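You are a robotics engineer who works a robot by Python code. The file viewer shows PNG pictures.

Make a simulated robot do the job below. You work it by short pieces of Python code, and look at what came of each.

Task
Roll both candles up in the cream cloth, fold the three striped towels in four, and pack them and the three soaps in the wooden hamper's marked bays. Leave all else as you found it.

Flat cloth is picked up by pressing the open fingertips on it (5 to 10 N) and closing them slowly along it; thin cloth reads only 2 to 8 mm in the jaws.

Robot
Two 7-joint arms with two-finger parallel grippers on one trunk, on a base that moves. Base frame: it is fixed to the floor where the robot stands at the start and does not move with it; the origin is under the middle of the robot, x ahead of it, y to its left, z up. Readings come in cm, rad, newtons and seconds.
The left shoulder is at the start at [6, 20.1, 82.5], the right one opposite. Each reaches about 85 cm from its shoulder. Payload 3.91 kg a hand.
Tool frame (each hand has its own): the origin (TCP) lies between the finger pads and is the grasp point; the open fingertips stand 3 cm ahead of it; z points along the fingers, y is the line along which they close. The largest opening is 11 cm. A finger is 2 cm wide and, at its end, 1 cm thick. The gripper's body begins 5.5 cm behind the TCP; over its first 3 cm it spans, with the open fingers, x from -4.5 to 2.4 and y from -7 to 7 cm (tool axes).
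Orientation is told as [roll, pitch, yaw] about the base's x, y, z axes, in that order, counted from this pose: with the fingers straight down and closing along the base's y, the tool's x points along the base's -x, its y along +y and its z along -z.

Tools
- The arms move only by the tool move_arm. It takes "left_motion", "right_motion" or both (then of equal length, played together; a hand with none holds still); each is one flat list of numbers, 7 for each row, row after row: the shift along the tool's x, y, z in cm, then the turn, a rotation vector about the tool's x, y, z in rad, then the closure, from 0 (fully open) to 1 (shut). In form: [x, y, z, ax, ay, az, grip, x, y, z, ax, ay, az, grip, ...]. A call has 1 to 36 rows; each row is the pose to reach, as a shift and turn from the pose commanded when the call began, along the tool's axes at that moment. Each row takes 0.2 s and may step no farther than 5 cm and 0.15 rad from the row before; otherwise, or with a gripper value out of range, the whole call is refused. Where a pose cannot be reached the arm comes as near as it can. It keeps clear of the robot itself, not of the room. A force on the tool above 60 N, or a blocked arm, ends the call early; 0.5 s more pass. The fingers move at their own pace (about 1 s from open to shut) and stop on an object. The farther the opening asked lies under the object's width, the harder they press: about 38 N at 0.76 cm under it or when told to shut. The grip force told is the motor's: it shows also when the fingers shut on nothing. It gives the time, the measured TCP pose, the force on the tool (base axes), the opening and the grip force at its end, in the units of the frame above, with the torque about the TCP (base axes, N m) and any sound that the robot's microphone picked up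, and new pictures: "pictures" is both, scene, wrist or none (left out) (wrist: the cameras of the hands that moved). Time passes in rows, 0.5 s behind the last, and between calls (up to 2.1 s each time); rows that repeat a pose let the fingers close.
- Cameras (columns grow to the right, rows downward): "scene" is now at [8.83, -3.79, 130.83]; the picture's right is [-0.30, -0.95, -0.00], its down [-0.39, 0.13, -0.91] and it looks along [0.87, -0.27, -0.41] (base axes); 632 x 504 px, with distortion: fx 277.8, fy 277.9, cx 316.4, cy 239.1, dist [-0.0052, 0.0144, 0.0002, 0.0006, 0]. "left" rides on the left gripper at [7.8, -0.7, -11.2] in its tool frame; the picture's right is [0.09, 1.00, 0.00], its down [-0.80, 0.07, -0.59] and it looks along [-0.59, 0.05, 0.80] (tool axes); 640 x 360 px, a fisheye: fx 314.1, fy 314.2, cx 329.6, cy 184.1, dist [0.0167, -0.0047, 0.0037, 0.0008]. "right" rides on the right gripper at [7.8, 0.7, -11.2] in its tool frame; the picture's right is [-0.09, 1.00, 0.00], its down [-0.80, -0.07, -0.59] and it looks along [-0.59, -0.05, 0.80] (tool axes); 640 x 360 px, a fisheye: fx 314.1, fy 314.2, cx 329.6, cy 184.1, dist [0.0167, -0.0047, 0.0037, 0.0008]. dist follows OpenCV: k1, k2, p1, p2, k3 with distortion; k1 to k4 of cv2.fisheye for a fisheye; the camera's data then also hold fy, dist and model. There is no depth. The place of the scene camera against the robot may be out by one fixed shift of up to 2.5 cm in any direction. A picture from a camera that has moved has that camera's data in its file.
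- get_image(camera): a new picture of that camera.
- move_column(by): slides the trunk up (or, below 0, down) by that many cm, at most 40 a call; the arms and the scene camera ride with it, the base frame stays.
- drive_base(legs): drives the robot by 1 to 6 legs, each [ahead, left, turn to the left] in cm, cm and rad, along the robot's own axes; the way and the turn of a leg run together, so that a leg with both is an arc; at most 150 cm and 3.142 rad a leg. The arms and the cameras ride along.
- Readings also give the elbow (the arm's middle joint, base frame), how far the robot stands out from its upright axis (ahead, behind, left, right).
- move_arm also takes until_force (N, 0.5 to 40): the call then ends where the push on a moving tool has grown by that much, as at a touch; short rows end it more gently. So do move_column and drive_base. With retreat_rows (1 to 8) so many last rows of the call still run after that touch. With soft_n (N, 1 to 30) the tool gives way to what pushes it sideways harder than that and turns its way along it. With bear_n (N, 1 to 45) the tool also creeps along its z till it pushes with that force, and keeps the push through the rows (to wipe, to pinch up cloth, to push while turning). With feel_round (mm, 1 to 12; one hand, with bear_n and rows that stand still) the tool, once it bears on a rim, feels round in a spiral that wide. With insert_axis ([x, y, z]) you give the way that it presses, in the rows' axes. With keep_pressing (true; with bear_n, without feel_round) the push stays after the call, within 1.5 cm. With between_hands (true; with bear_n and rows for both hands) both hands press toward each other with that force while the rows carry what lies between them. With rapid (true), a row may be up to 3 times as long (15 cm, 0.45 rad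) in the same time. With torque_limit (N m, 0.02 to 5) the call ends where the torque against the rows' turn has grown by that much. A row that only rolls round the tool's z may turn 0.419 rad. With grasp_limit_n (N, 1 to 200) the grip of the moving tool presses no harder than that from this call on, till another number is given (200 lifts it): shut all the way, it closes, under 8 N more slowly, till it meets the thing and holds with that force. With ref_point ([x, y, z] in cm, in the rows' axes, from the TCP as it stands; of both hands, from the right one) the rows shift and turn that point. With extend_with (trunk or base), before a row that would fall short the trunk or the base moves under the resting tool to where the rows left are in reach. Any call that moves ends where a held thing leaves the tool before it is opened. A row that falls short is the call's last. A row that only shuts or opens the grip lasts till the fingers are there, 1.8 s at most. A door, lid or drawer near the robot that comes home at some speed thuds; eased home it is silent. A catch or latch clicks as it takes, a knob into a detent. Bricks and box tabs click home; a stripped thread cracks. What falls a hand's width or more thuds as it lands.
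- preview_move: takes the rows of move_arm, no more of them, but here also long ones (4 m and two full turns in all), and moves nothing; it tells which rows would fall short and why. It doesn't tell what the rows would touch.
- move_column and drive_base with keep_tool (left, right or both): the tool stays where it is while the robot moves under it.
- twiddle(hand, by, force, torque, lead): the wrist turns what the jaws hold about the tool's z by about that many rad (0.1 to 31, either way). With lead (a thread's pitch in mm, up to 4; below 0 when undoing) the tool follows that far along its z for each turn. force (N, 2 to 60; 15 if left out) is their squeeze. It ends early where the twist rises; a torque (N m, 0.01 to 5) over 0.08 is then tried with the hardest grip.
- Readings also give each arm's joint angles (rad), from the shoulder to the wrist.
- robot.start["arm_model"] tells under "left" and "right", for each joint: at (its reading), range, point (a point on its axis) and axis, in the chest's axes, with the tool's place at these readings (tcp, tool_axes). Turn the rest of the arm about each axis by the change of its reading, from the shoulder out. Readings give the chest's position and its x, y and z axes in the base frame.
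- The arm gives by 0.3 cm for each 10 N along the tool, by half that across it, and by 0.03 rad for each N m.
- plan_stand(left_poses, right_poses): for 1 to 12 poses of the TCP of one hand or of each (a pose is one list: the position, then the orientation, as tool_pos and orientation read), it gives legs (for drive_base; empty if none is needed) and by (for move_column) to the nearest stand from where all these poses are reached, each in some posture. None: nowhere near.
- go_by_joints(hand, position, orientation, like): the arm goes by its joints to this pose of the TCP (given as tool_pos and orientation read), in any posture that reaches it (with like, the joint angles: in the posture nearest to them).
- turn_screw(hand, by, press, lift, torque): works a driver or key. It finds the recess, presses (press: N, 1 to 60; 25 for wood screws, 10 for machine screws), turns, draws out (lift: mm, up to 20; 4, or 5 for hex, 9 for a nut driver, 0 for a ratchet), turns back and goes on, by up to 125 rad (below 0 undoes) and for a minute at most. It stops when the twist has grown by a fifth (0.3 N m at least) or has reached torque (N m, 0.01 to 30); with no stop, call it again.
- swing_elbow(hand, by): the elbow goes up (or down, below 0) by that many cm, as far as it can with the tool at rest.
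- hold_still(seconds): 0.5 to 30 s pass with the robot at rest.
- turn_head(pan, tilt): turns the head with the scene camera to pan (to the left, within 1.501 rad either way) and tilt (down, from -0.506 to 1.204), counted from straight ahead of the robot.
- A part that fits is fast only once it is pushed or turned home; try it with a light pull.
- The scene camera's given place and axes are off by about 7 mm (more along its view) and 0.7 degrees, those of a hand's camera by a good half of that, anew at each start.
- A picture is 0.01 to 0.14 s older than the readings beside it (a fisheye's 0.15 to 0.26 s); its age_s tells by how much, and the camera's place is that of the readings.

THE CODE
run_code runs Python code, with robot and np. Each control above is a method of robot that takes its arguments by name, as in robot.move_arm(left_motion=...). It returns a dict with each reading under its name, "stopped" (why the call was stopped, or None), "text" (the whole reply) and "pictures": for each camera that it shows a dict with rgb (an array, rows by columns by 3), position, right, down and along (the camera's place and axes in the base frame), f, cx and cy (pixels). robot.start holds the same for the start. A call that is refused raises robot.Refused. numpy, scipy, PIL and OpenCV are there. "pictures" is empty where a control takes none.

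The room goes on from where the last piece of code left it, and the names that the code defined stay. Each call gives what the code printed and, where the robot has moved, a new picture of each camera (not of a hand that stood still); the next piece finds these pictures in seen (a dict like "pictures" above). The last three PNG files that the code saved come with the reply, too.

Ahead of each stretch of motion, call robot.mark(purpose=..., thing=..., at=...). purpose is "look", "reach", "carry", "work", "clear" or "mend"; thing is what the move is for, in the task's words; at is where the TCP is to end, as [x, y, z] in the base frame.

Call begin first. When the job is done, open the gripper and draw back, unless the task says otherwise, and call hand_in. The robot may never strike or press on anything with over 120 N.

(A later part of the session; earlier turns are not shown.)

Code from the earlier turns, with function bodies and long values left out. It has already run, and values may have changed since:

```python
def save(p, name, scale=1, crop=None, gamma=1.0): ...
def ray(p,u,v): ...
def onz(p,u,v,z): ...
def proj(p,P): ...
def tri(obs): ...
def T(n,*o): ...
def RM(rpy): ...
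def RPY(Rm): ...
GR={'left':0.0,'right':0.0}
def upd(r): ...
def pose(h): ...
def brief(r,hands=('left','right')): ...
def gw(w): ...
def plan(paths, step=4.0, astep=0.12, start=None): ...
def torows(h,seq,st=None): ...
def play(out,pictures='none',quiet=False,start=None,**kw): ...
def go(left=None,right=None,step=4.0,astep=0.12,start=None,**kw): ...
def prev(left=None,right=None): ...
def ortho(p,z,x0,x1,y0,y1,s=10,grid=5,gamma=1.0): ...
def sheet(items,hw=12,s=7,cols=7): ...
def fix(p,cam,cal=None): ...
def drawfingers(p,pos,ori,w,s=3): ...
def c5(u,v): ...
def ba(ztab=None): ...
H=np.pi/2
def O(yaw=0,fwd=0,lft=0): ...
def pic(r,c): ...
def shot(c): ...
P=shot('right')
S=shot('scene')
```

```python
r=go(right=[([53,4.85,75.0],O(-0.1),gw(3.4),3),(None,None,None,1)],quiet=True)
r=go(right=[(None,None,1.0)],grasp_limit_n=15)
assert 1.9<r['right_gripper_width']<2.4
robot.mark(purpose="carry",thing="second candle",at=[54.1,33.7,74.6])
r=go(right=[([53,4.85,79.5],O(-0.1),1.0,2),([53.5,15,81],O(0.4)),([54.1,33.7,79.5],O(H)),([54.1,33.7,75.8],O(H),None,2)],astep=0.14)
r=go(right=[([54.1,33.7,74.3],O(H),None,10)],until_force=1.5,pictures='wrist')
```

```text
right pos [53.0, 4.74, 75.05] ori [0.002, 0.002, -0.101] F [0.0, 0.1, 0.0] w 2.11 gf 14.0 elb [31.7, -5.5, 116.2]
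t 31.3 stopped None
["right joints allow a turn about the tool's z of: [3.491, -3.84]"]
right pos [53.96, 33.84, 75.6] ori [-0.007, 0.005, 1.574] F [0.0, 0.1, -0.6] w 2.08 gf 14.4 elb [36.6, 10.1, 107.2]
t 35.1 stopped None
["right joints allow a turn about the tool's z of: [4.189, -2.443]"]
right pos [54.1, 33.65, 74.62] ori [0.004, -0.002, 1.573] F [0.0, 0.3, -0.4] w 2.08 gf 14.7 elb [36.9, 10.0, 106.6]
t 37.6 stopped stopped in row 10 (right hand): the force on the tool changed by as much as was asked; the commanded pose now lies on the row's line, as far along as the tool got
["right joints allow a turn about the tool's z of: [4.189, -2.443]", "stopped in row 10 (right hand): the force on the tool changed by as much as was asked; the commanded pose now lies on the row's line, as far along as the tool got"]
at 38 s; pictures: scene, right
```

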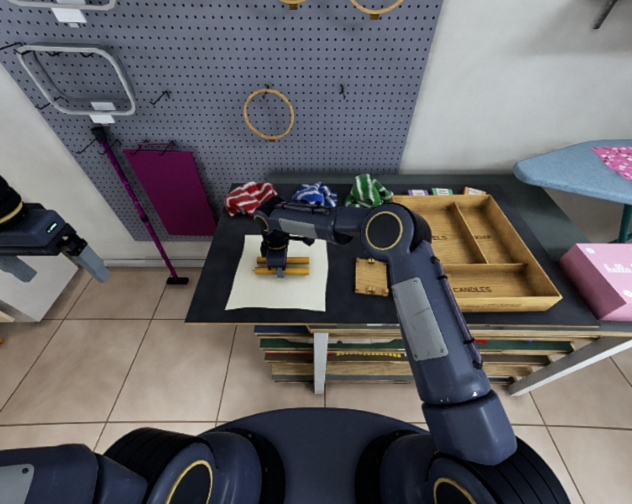

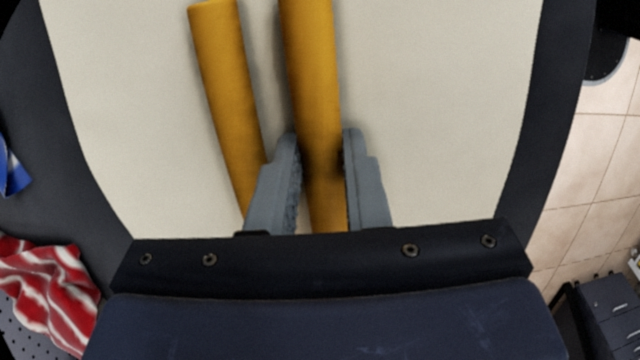

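```python
robot.mark(purpose="clear",thing="second candle",at=[54.1,33.7,79.5])
GR['right']=gw(2.1)
r=go(right=[(None,None,gw(2.9),4),(None,None,None,1),([54.1,33.7,79.5],O(H),None,2)],quiet=True)
robot.mark(purpose="reach",thing="cream cloth's far edge",at=[66.7,25.5,74.3])
r=go(left=[([60,46,86],O(-H*0.85),gw(4.5)),([66.7,42,77.5],O(-H),gw(3.8))],right=[([63,27,81],O(H),gw(3.8)),([66.7,25.5,77.5],O(H),gw(3.8))],pictures='both')
PL,PR,S=shot('left'),shot('right'),shot('scene')
save(np.hstack([ortho(PL,71.2,50,74,30,52,25,1,1),ortho(PR,71.2,50,74,16,38,25,1,1)]),'a.png')
```

```text
left pos [66.65, 41.96, 77.53] ori [0.002, -0.002, -1.571] F [0.0, -0.2, 0.0] w 3.75 gf 0.0 elb [37.0, 45.0, 108.5]
right pos [66.79, 25.48, 77.41] ori [0.004, 0.0, 1.567] F [-0.1, -0.1, 0.0] w 3.89 gf 0.0 elb [37.6, 13.7, 97.3]
t 43.9 stopped None
["left joints allow a turn about the tool's z of: [1.571, -4.712]", "right joints allow a turn about the tool's z of: [4.189, -1.745]"]
at 44 s; pictures: scene, right, left, a.png
```

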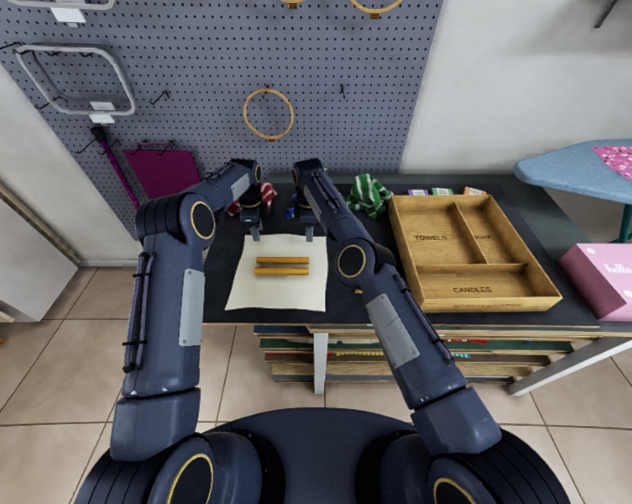

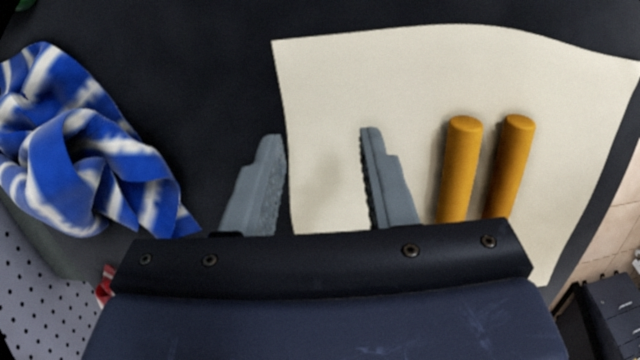

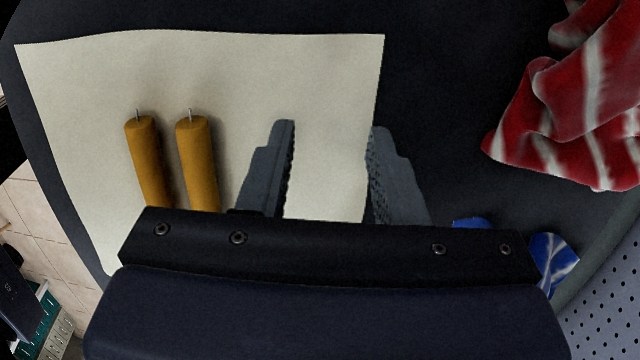

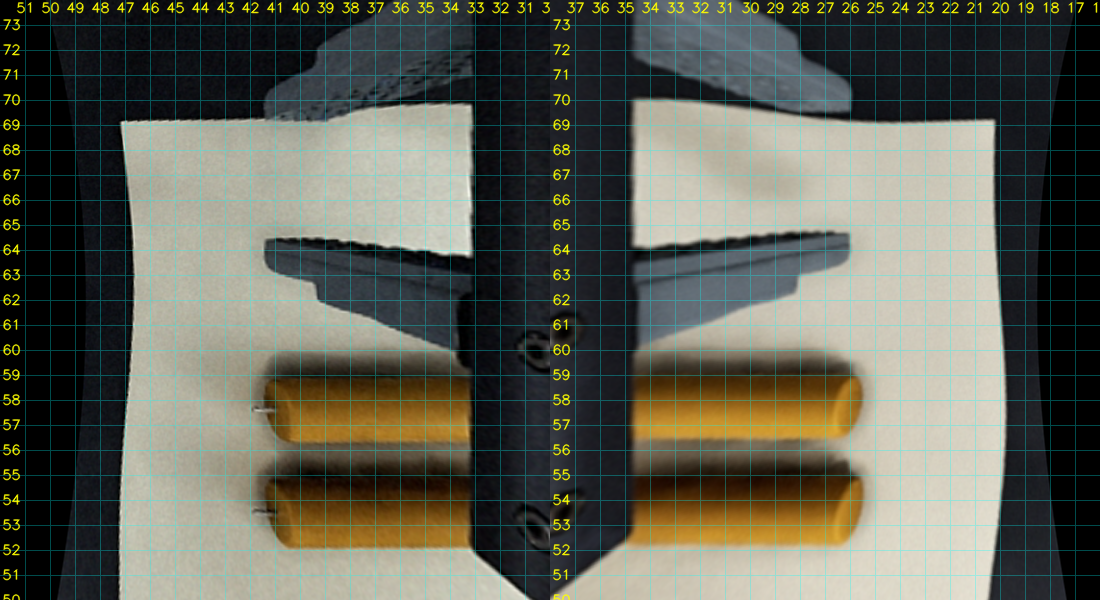

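```python
r=go(left=[([66.55,42,74.7],O(-H),None,2)],right=[([66.55,25.5,74.7],O(H),None,2)])
r=go(left=[(None,None,None,5)],right=[(None,None,None,5)],bear_n=7,grasp_limit_n=30,pictures='none')
```

```text
left pos [66.47, 41.96, 74.71] ori [0.002, -0.002, -1.571] F [0.1, -0.2, -0.1] w 3.75 gf 0.1 elb [37.5, 45.09, 107.3]
right pos [66.6, 25.52, 74.7] ori [0.004, 0.0, 1.567] F [-0.1, 0.1, 0.0] w 3.89 gf 0.2 elb [38.1, 12.4, 97.4]
t 44.9 stopped None
["left joints allow a turn about the tool's z of: [1.571, -4.887]", "right joints allow a turn about the tool's z of: [4.014, -1.745]"]
left pos [66.51, 42.01, 74.33] ori [0.004, 0.0, -1.571] F [-2.9, 0.7, 8.1] w 3.75 gf 0.1 elb [37.6, 45.1, 106.9]
right pos [66.52, 25.51, 74.41] ori [-0.007, -0.002, 1.569] F [1.2, 0.6, 7.7] w 3.78 gf 0.1 elb [38.3, 11.8, 97.9]
t 46.6 stopped None
["left joints allow a turn about the tool's z of: [1.745, -4.712]", "right joints allow a turn about the tool's z of: [4.014, -1.745]"]
at 47 s; pictures: scene, right, left
```

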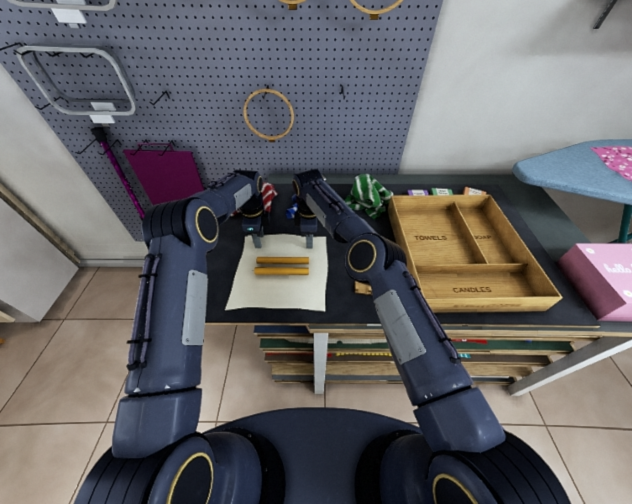

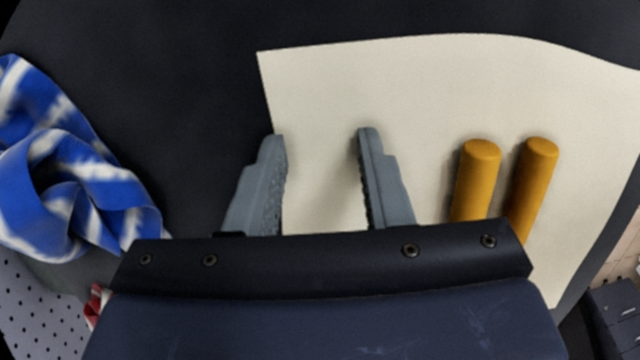

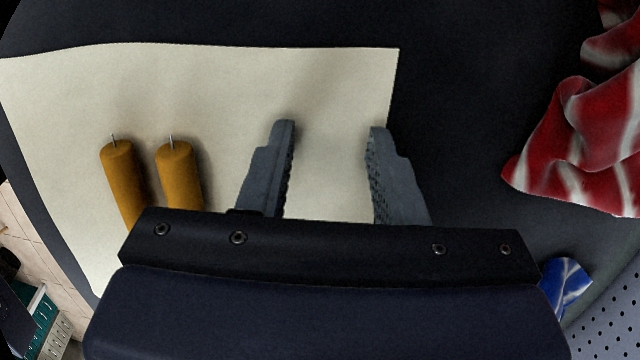

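```python
robot.mark(purpose="work",thing="cream cloth: pinch the far edge",at=[65.3,25.5,74.4])
pl,_=pose('left');pr,_=pose('right')
r=go(left=[(pl+[-1.2,0,0],None,1.0,9),(None,None,1.0,3)],right=[(pr+[-1.2,0,0],None,1.0,9),(None,None,1.0,3)],bear_n=7,pictures='wrist')
```

```text
left pos [65.58, 42.01, 74.33] ori [0.007, -0.002, -1.573] F [3.5, -1.0, 6.3] w 0.19 gf 37.6 elb [37.1, 45.4, 108.2]
right pos [65.41, 25.51, 74.41] ori [-0.012, -0.005, 1.571] F [3.1, 0.6, 6.8] w 0.19 gf 38.1 elb [38.5, 9.6, 100.6]
t 49.2 stopped None
["left joints allow a turn about the tool's z of: [1.745, -4.887]", "right joints allow a turn about the tool's z of: [4.189, -1.92]"]
at 49 s; pictures: scene, right, left
```

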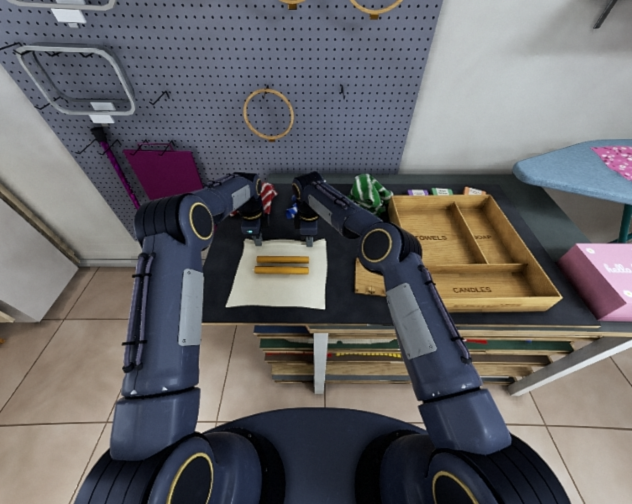

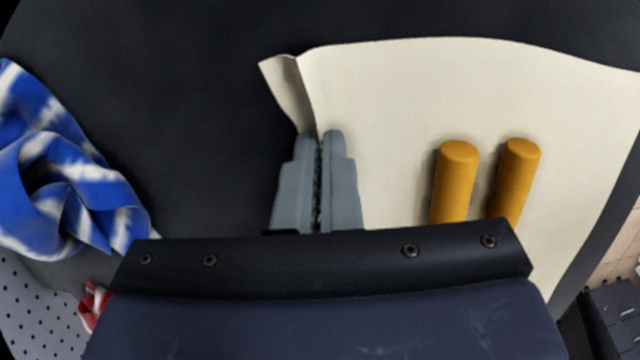

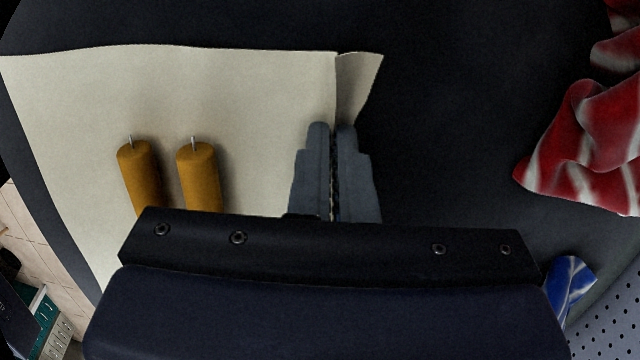

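```python
PL,PR,S=shot('left'),shot('right'),shot('scene')
save(np.hstack([ortho(PL,72.45,46,72,30,52,25,1,1),ortho(PR,72.45,46,72,16,38,25,1,1)]),'a.png')
save(S,'b.png',7,(210,200,350,320))
save(PR,'c.png',4,(200,20,400,200))
```

```text
at 49 s; pictures: a.png, b.png, c.png
```

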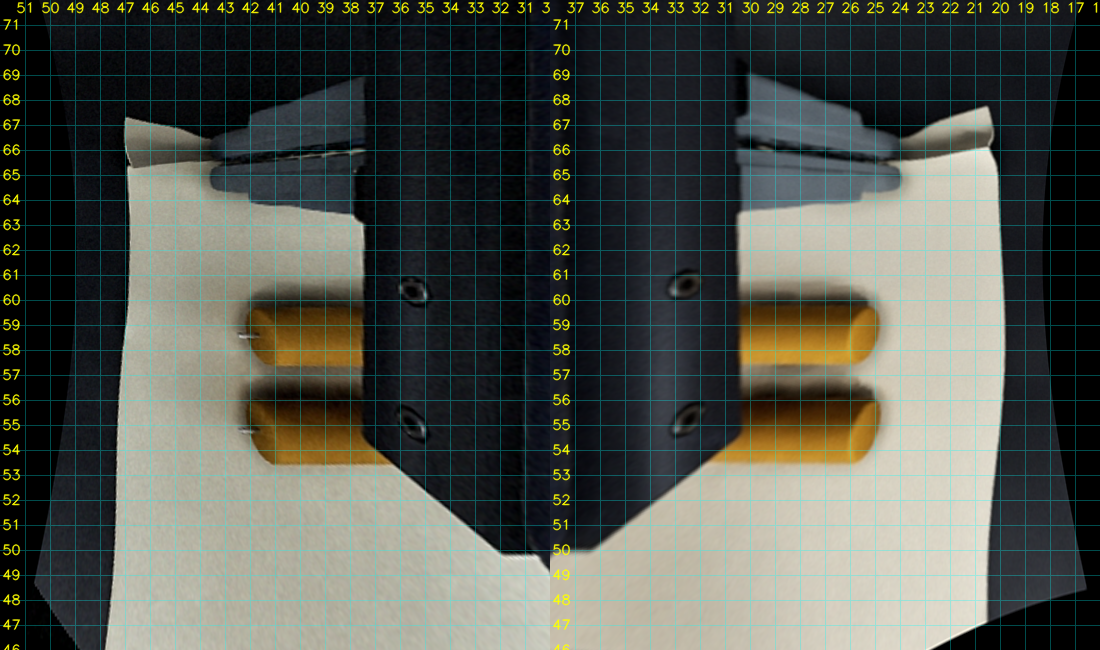

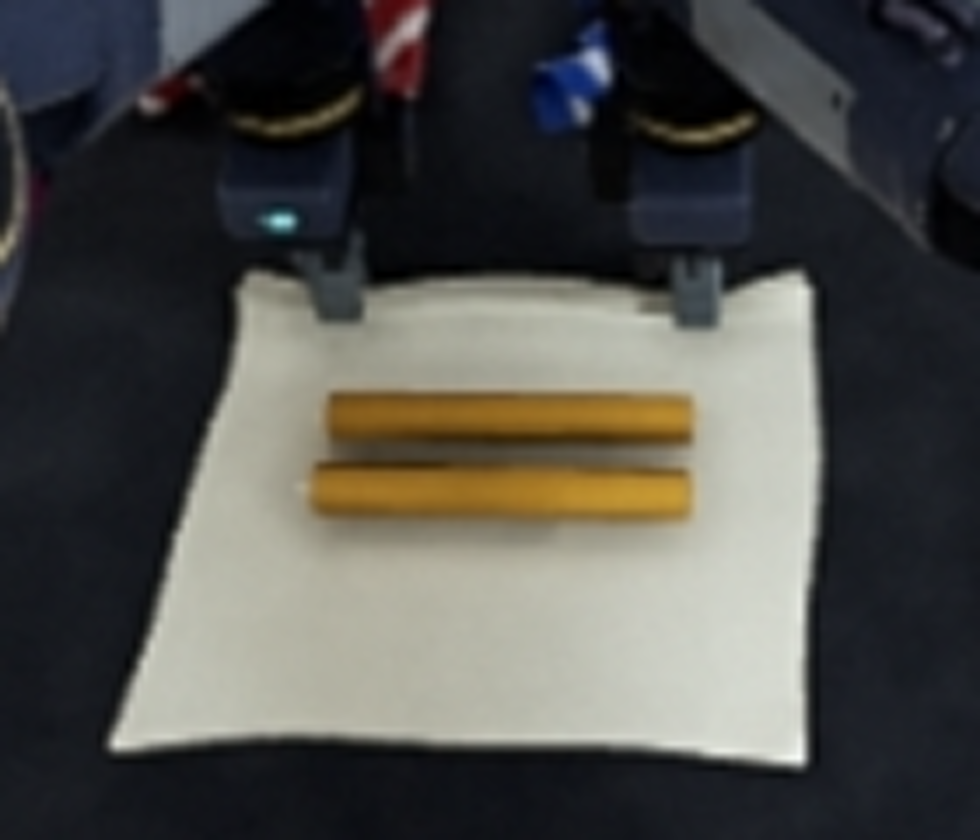

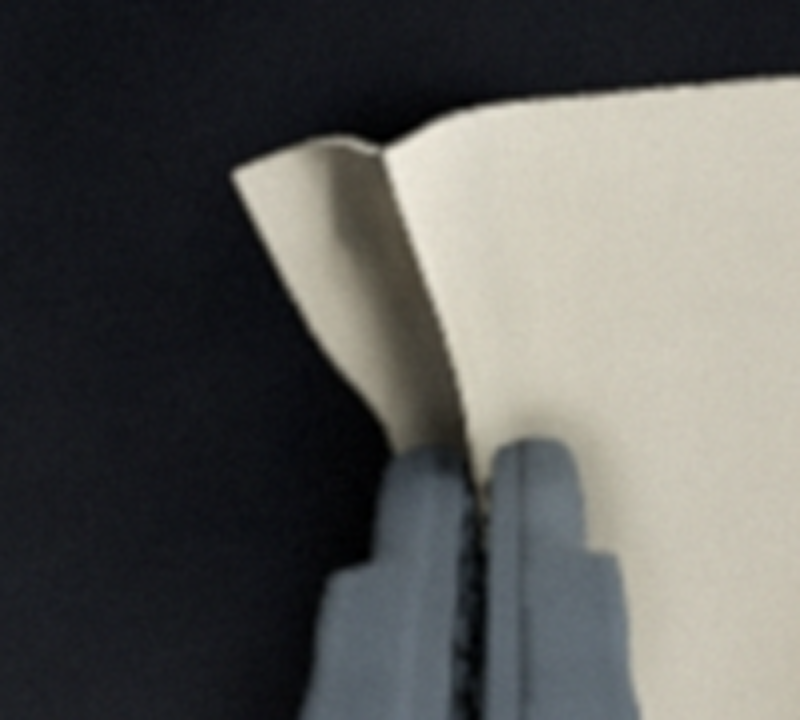

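```python
def tcp(tip,Rm): return np.array(tip,float)-3.0*Rm[:,2]
def W(tip,Rm,g=None,n=1): return (tcp(tip,Rm),Rm,g,n)
arc=[(64.8,74.0,0.08,3),(62.5,76.5,0.2,3),(59.6,77.1,0.35,3),(56.6,76.2,0.5,3),(54.2,75.2,0.65,4),(52.2,74.0,0.8,5)]
lp=[W([x,42,z],O(-H,f),1.0,n) for x,z,f,n in arc]; rp=[W([x,25.5,z],O(H,f),1.0,n) for x,z,f,n in arc]
p=prev(left=[w[:2] for w in lp],right=[w[:2] for w in rp])
if 'every row is in reach' in p['text']:
    robot.mark(purpose="work",thing="cream cloth: lay the flap over the candles",at=list(rp[-1][0]))
    r=go(left=lp,right=rp,pictures='both')
    S=shot('scene'); save(S,'b.png',7,(210,200,350,330))
```

```text
every row is in reach
left pos [49.75, 41.96, 75.76] ori [0.792, 0.003, -1.567] F [-0.5, -1.0, 0.5] w 0.19 gf 38.0 elb [27.9, 33.3, 119.4]
right pos [49.84, 25.42, 75.9] ori [-0.789, 0.0, 1.572] F [0.2, 1.0, 0.0] w 0.19 gf 38.2 elb [28.0, 13.2, 118.3]
t 53.8 stopped None
["left joints allow a turn about the tool's z of: [0.698, -6.283]", "right joints allow a turn about the tool's z of: [3.316, -2.618]"]
at 54 s; pictures: scene, right, left, b.png
```

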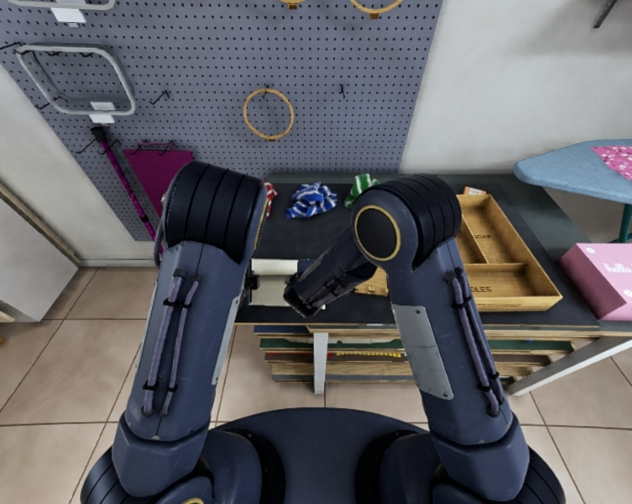

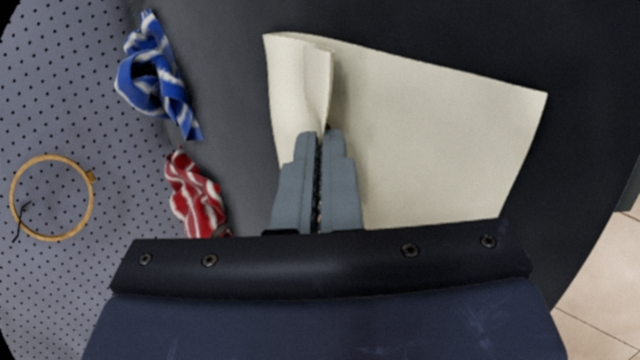

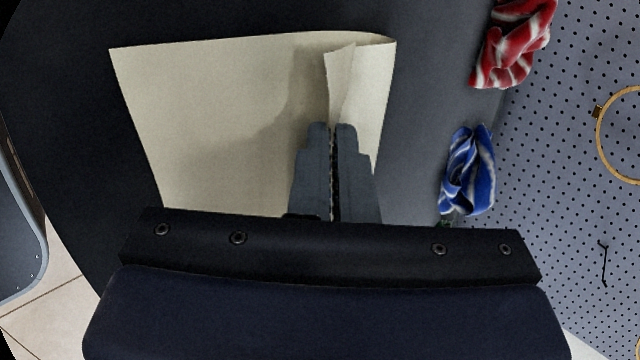

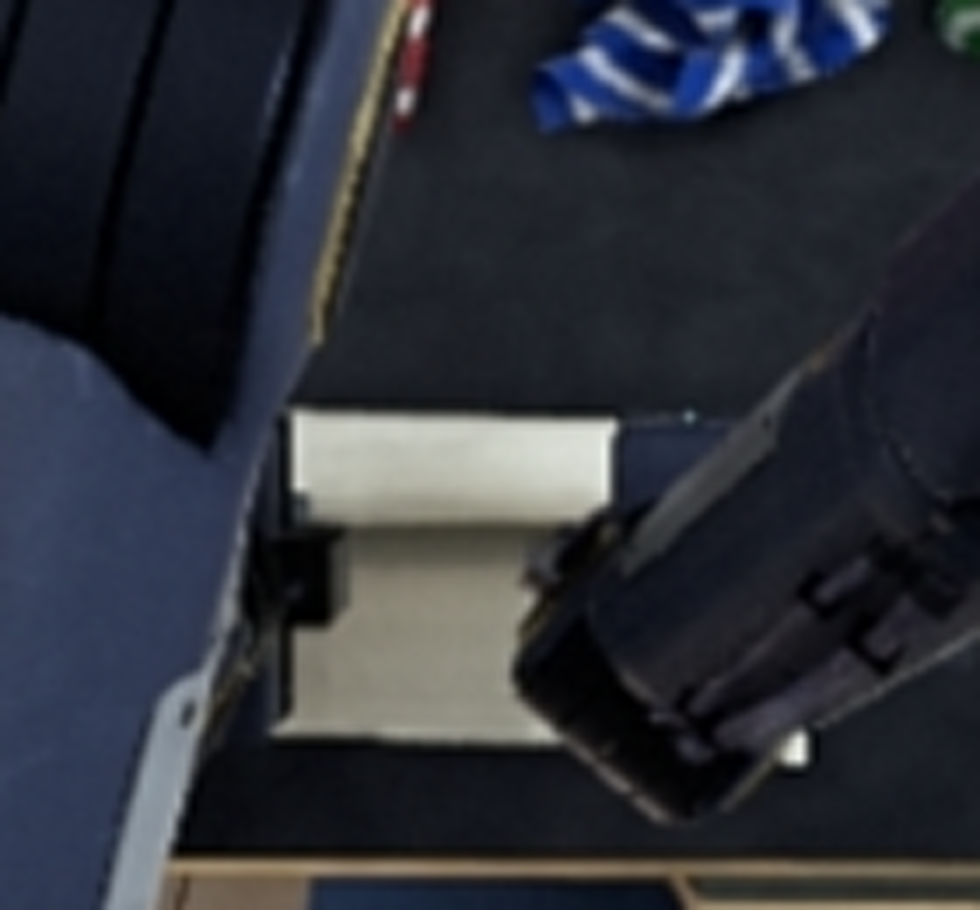

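```python
robot.mark(purpose="clear",thing="cream cloth",at=[46,25.5,78])
seq=[(52.0,74.0,0.8,gw(2.5),4),(49.0,74.4,0.8,gw(2.5),4),(47.5,76.5,0.7,gw(3),2)]
r=go(left=[W([x,42,z],O(-H,f),g,n) for x,z,f,g,n in seq],right=[W([x,25.5,z],O(H,f),g,n) for x,z,f,g,n in seq],pictures='both')
PL,PR,S=shot('left'),shot('right'),shot('scene')
save(np.hstack([ortho(PL,72.45,38,66,28,52,25,2,1),ortho(PR,72.45,38,66,16,40,25,2,1)]),'a.png')
```

```text
left pos [45.57, 42.04, 78.8] ori [0.7, -0.002, -1.574] F [-0.4, -0.2, 0.7] w 2.97 gf 0.0 elb [23.0, 36.1, 123.8]
right pos [45.54, 25.59, 78.79] ori [-0.703, 0.002, 1.573] F [0.2, 0.1, -0.2] w 2.97 gf 0.1 elb [25.1, 11.5, 121.5]
t 56.4 stopped None
["left joints allow a turn about the tool's z of: [1.396, -6.283]", "right joints allow a turn about the tool's z of: [2.443, -5.061]"]
at 56 s; pictures: scene, right, left, a.png
```

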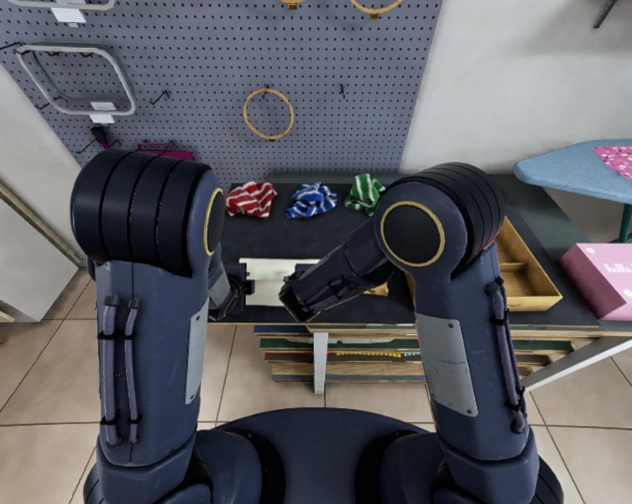

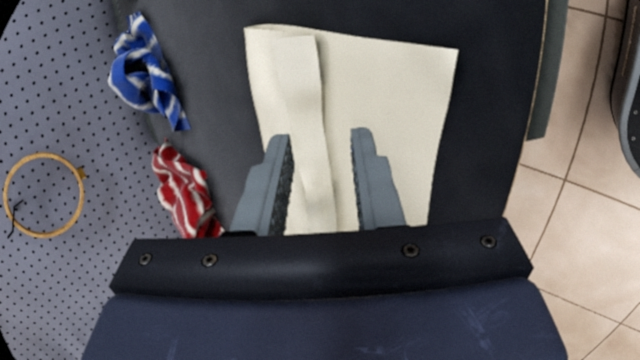

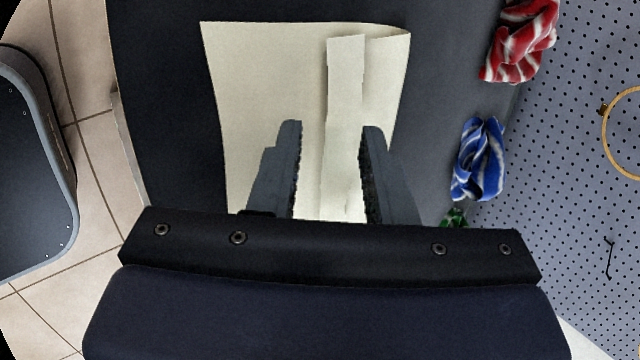

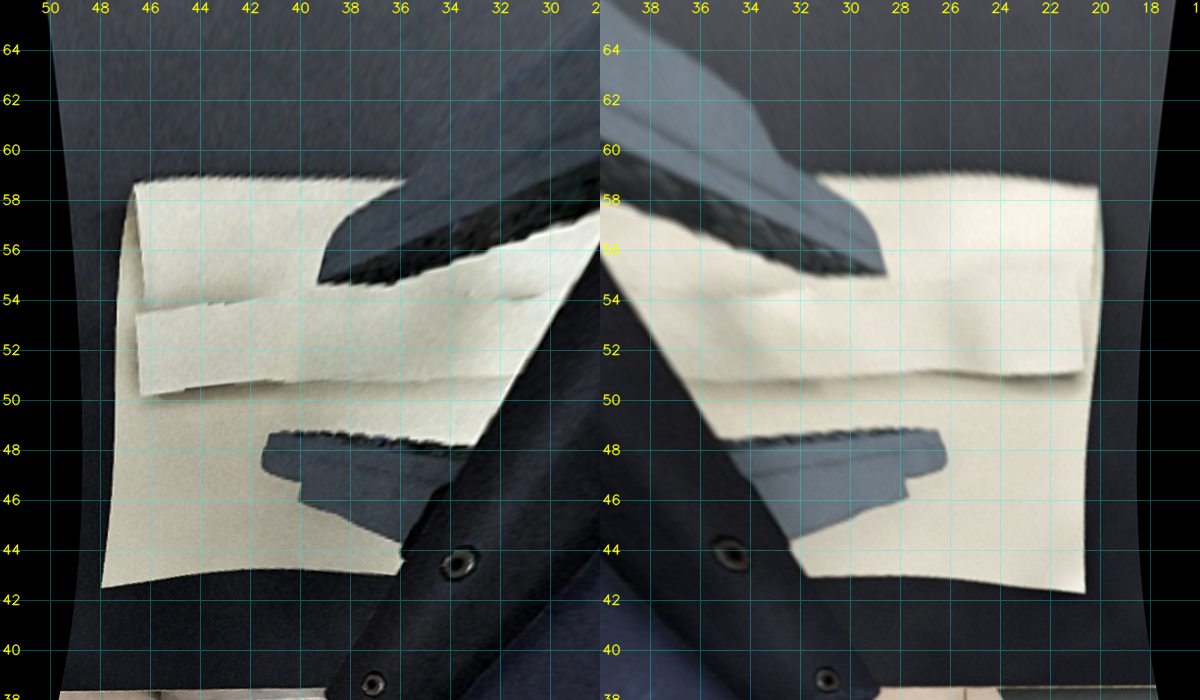

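```python
PLa,PRa=PL,PR
lp=[W([54,47,80],O(-H,0.1),gw(4.6)),W([60,47,79],O(-H,-0.45),gw(4.6))]
rp=[W([52,29,78],O(H,0.3),gw(6.4)),W([56.2,30.5,76],O(H,0),gw(6.4))]
p=prev(left=[w[:2] for w in lp],right=[w[:2] for w in rp])
if 'every row is in reach' in p['text']:
    robot.mark(purpose="reach",thing="candles in the cream cloth",at=[56.2,30.5,74.8])
    r=go(left=lp,right=rp,pictures='both')
    PL,PR,S=shot('left'),shot('right'),shot('scene')
    save(np.hstack([ortho(PL,72.45,40,66,28,52,25,2,1),ortho(PR,72.45,40,66,16,40,25,2,1)]),'a.png')
    save(PL,'b.png',3,(60,20,420,260))
```

```text
every row is in reach
left pos [61.35, 46.97, 81.75] ori [-0.454, -0.002, -1.571] F [0.4, -0.2, -0.3] w 4.59 gf 0.1 elb [38.9, 45.6, 102.0]
right pos [56.28, 30.42, 78.99] ori [0.0, 0.002, 1.571] F [-0.1, -0.3, 0.0] w 6.37 gf 0.1 elb [35.9, 8.6, 109.6]
t 59.3 stopped None
["left joints allow a turn about the tool's z of: [1.396, -4.712]", "right joints allow a turn about the tool's z of: [4.189, -2.269]"]
at 59 s; pictures: scene, right, left, a.png, b.png
```

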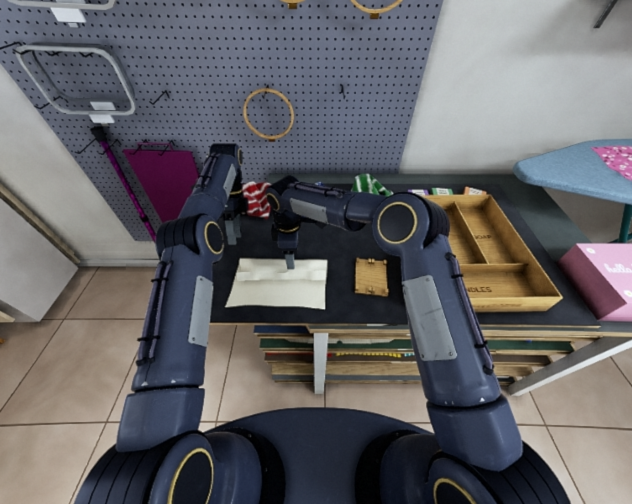

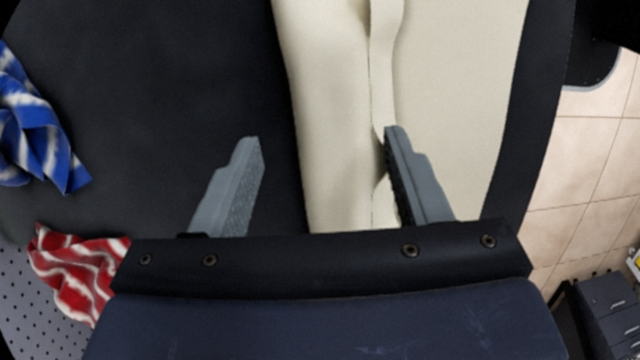

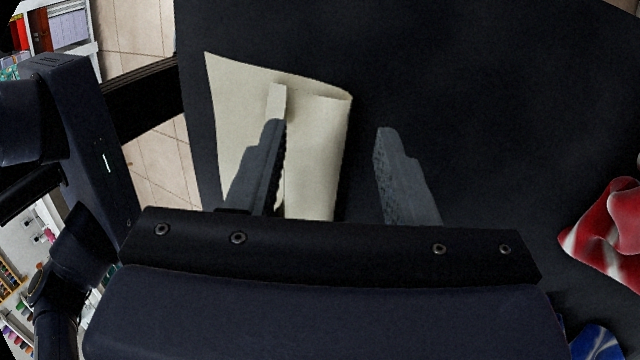

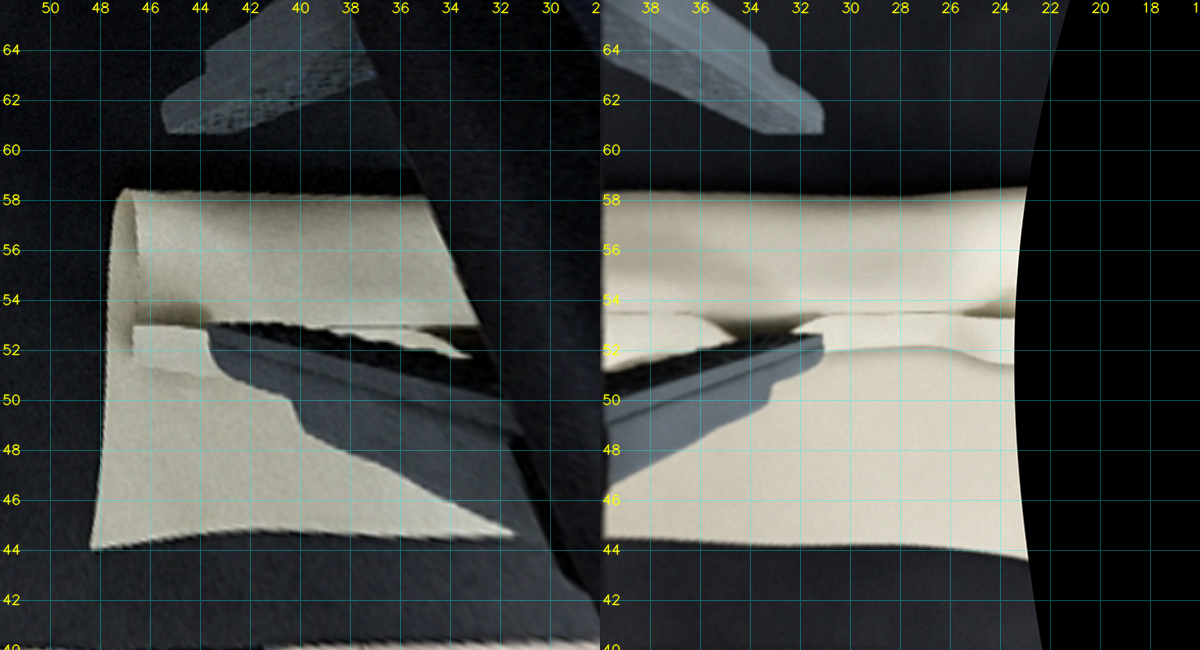

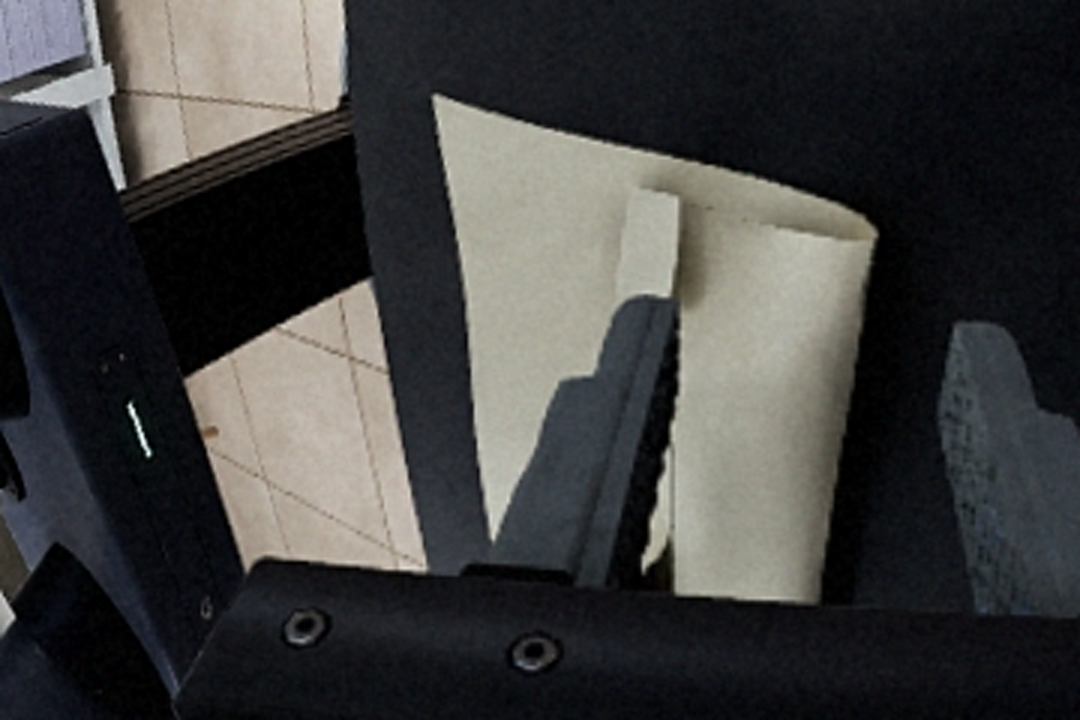

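```python
T('edge corner',(PLa,365,34),(PL,60+679/3-.3,20+195/3-.3))
T('fold corner',(PLa,327,38),(PL,60+632/3-.3,20+187/3-.3))
T('tail corner',(PLa,200.5,21.5),(PL,60+433/3-.3,20+94/3-.3))
save(PLa,'a.png',7,(290,10,430,130))
save(PR,'b.png',4,(250,0,450,230))
save(S,'c.png',9,(220,245,335,315))
```

```text
edge corner [53.14 46.71 72.72] [0.11, 0.11]
fold corner [50.91 46.24 71.62] [0.06, 0.06]
tail corner [42.88 47.9  71.36] [0.12, 0.12]
at 59 s; pictures: a.png, b.png, c.png
```

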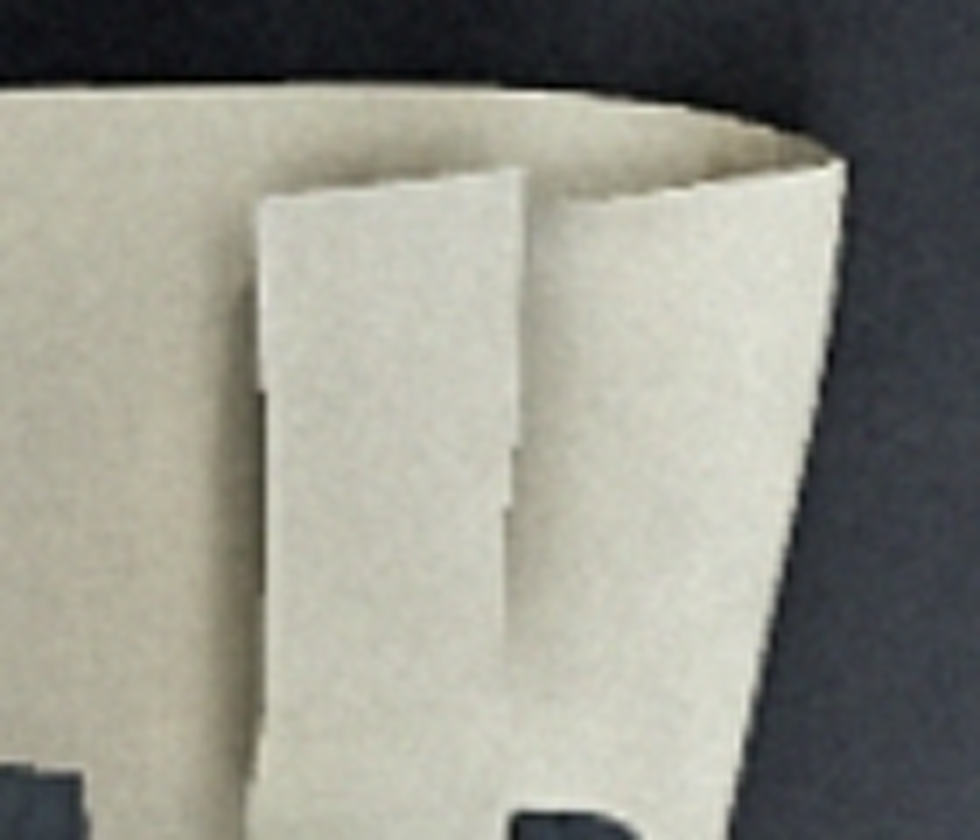

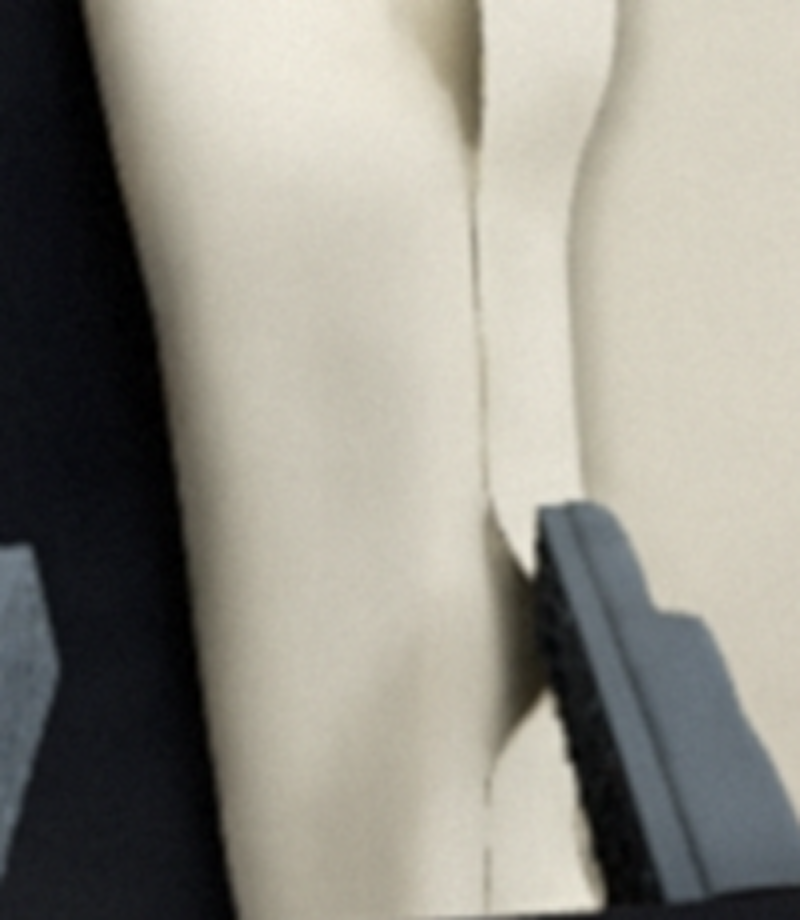

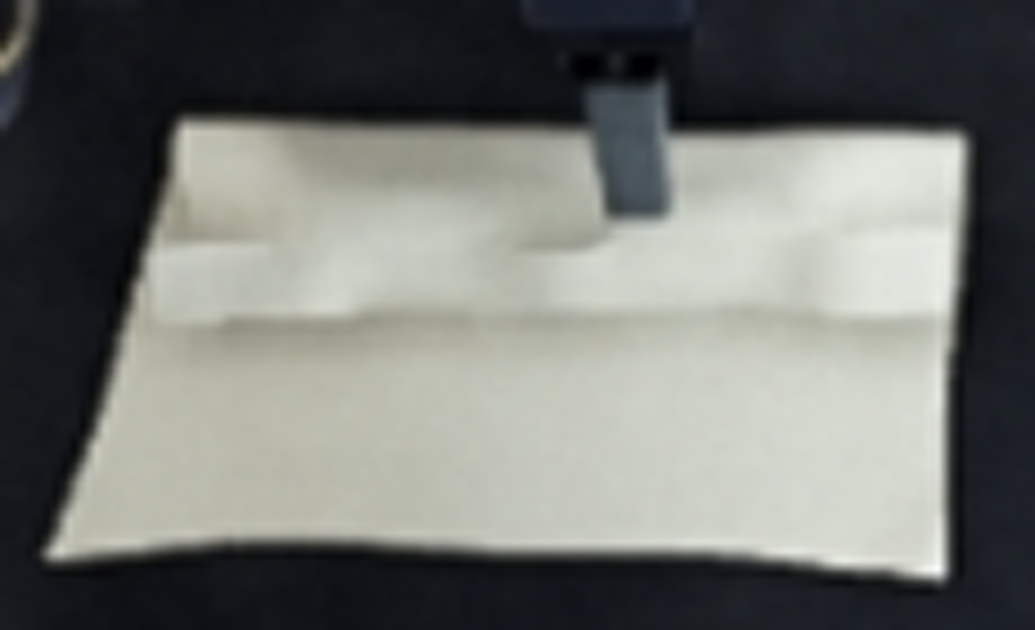

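```python
r=go(right=[W([55.7,30.5,74.5],O(H,0),gw(6.2),1),W([55.7,30.5,71.85],O(H,0),gw(6.2),5)],until_force=5)
if not r['stopped']:
    r=go(right=[(None,None,gw(4.9),4),(None,None,1.0,1)],grasp_limit_n=14,pictures='wrist')
    PL=shot('left'); save(PL,'b.png',3,(60,20,420,260))
```

```text
right pos [55.68, 30.57, 74.81] ori [0.002, 0.002, 1.571] F [-0.1, 0.0, -0.1] w 6.37 gf 0.2 elb [36.6, 9.0, 108.0]
t 61.5 stopped None
["right joints allow a turn about the tool's z of: [4.363, -2.443]"]
right pos [55.69, 30.52, 74.85] ori [0.003, -0.002, 1.571] F [0.2, 0.5, 2.5] w 4.56 gf 11.6 elb [36.6, 8.9, 108.0]
t 63.6 stopped None
["right joints allow a turn about the tool's z of: [4.363, -2.443]"]
at 64 s; pictures: scene, right, b.png
```

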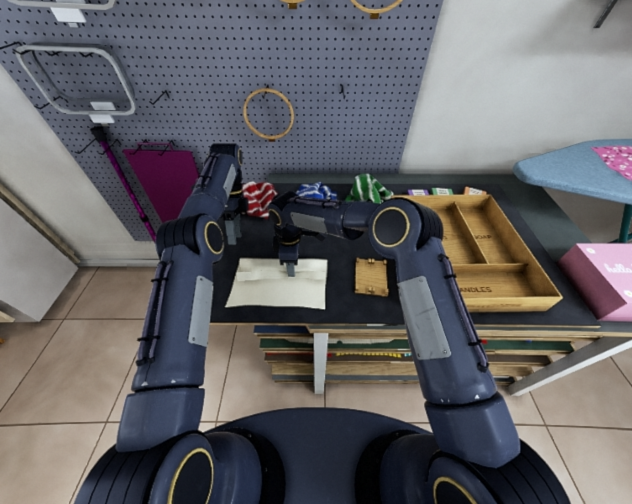

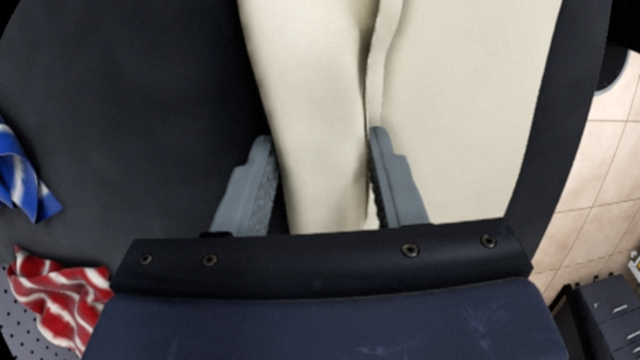

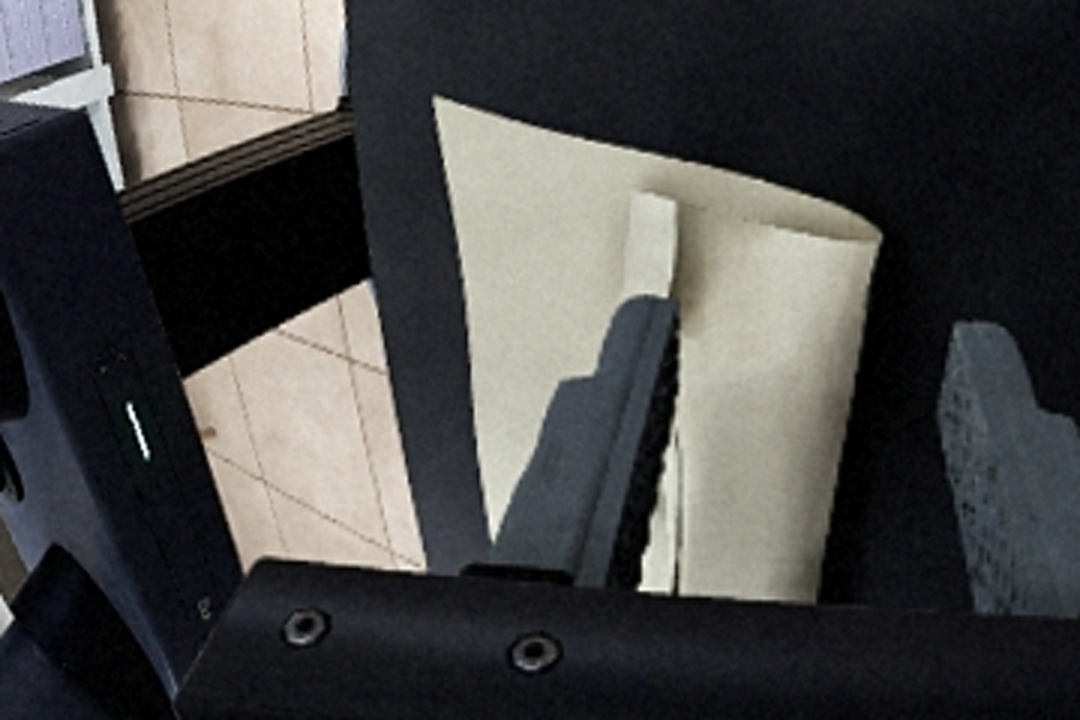

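```python
def rollW(y,yaw,cx,cz,th,w,g=None,n=1):
    G=np.array([cx+(w/2+1)*np.cos(th),y,cz+(w/2+1)*np.sin(th)]); return W(G,O(yaw,th),g,n)
rp=[rollW(30.5,H,52.4-0.8*t,71.85+0.15*np.sin(np.pi*t),0.96*t,4.56,1.0) for t in np.linspace(0,1,13)[1:]]
p=prev(right=[w[:2] for w in rp])
if 'every row is in reach' in p['text']:
    robot.mark(purpose="work",thing="roll the candles up in the cream cloth",at=list(rp[-1][0]))
    r=go(right=rp,pictures='both')
    PL=shot('left'); save(PL,'b.png',3,(60,20,420,260))
    S=shot('scene'); save(S,'c.png',7,(210,220,345,330))
```

```text
every row is in reach
right pos [52.54, 30.53, 76.37] ori [-0.663, 0.0, 1.569] F [0.1, 0.0, 0.1] w 3.35 gf 0.1 elb [26.2, 17.3, 117.6]
t 65.9 stopped stopped in row 9 (right hand): the held thing left the tool; the commanded pose is now the measured one
["right joints allow a turn about the tool's z of: [4.712, -3.316]", 'stopped in row 9 (right hand): the held thing left the tool; the commanded pose is now the measured one']
at 66 s; pictures: scene, right, b.png, c.png
```

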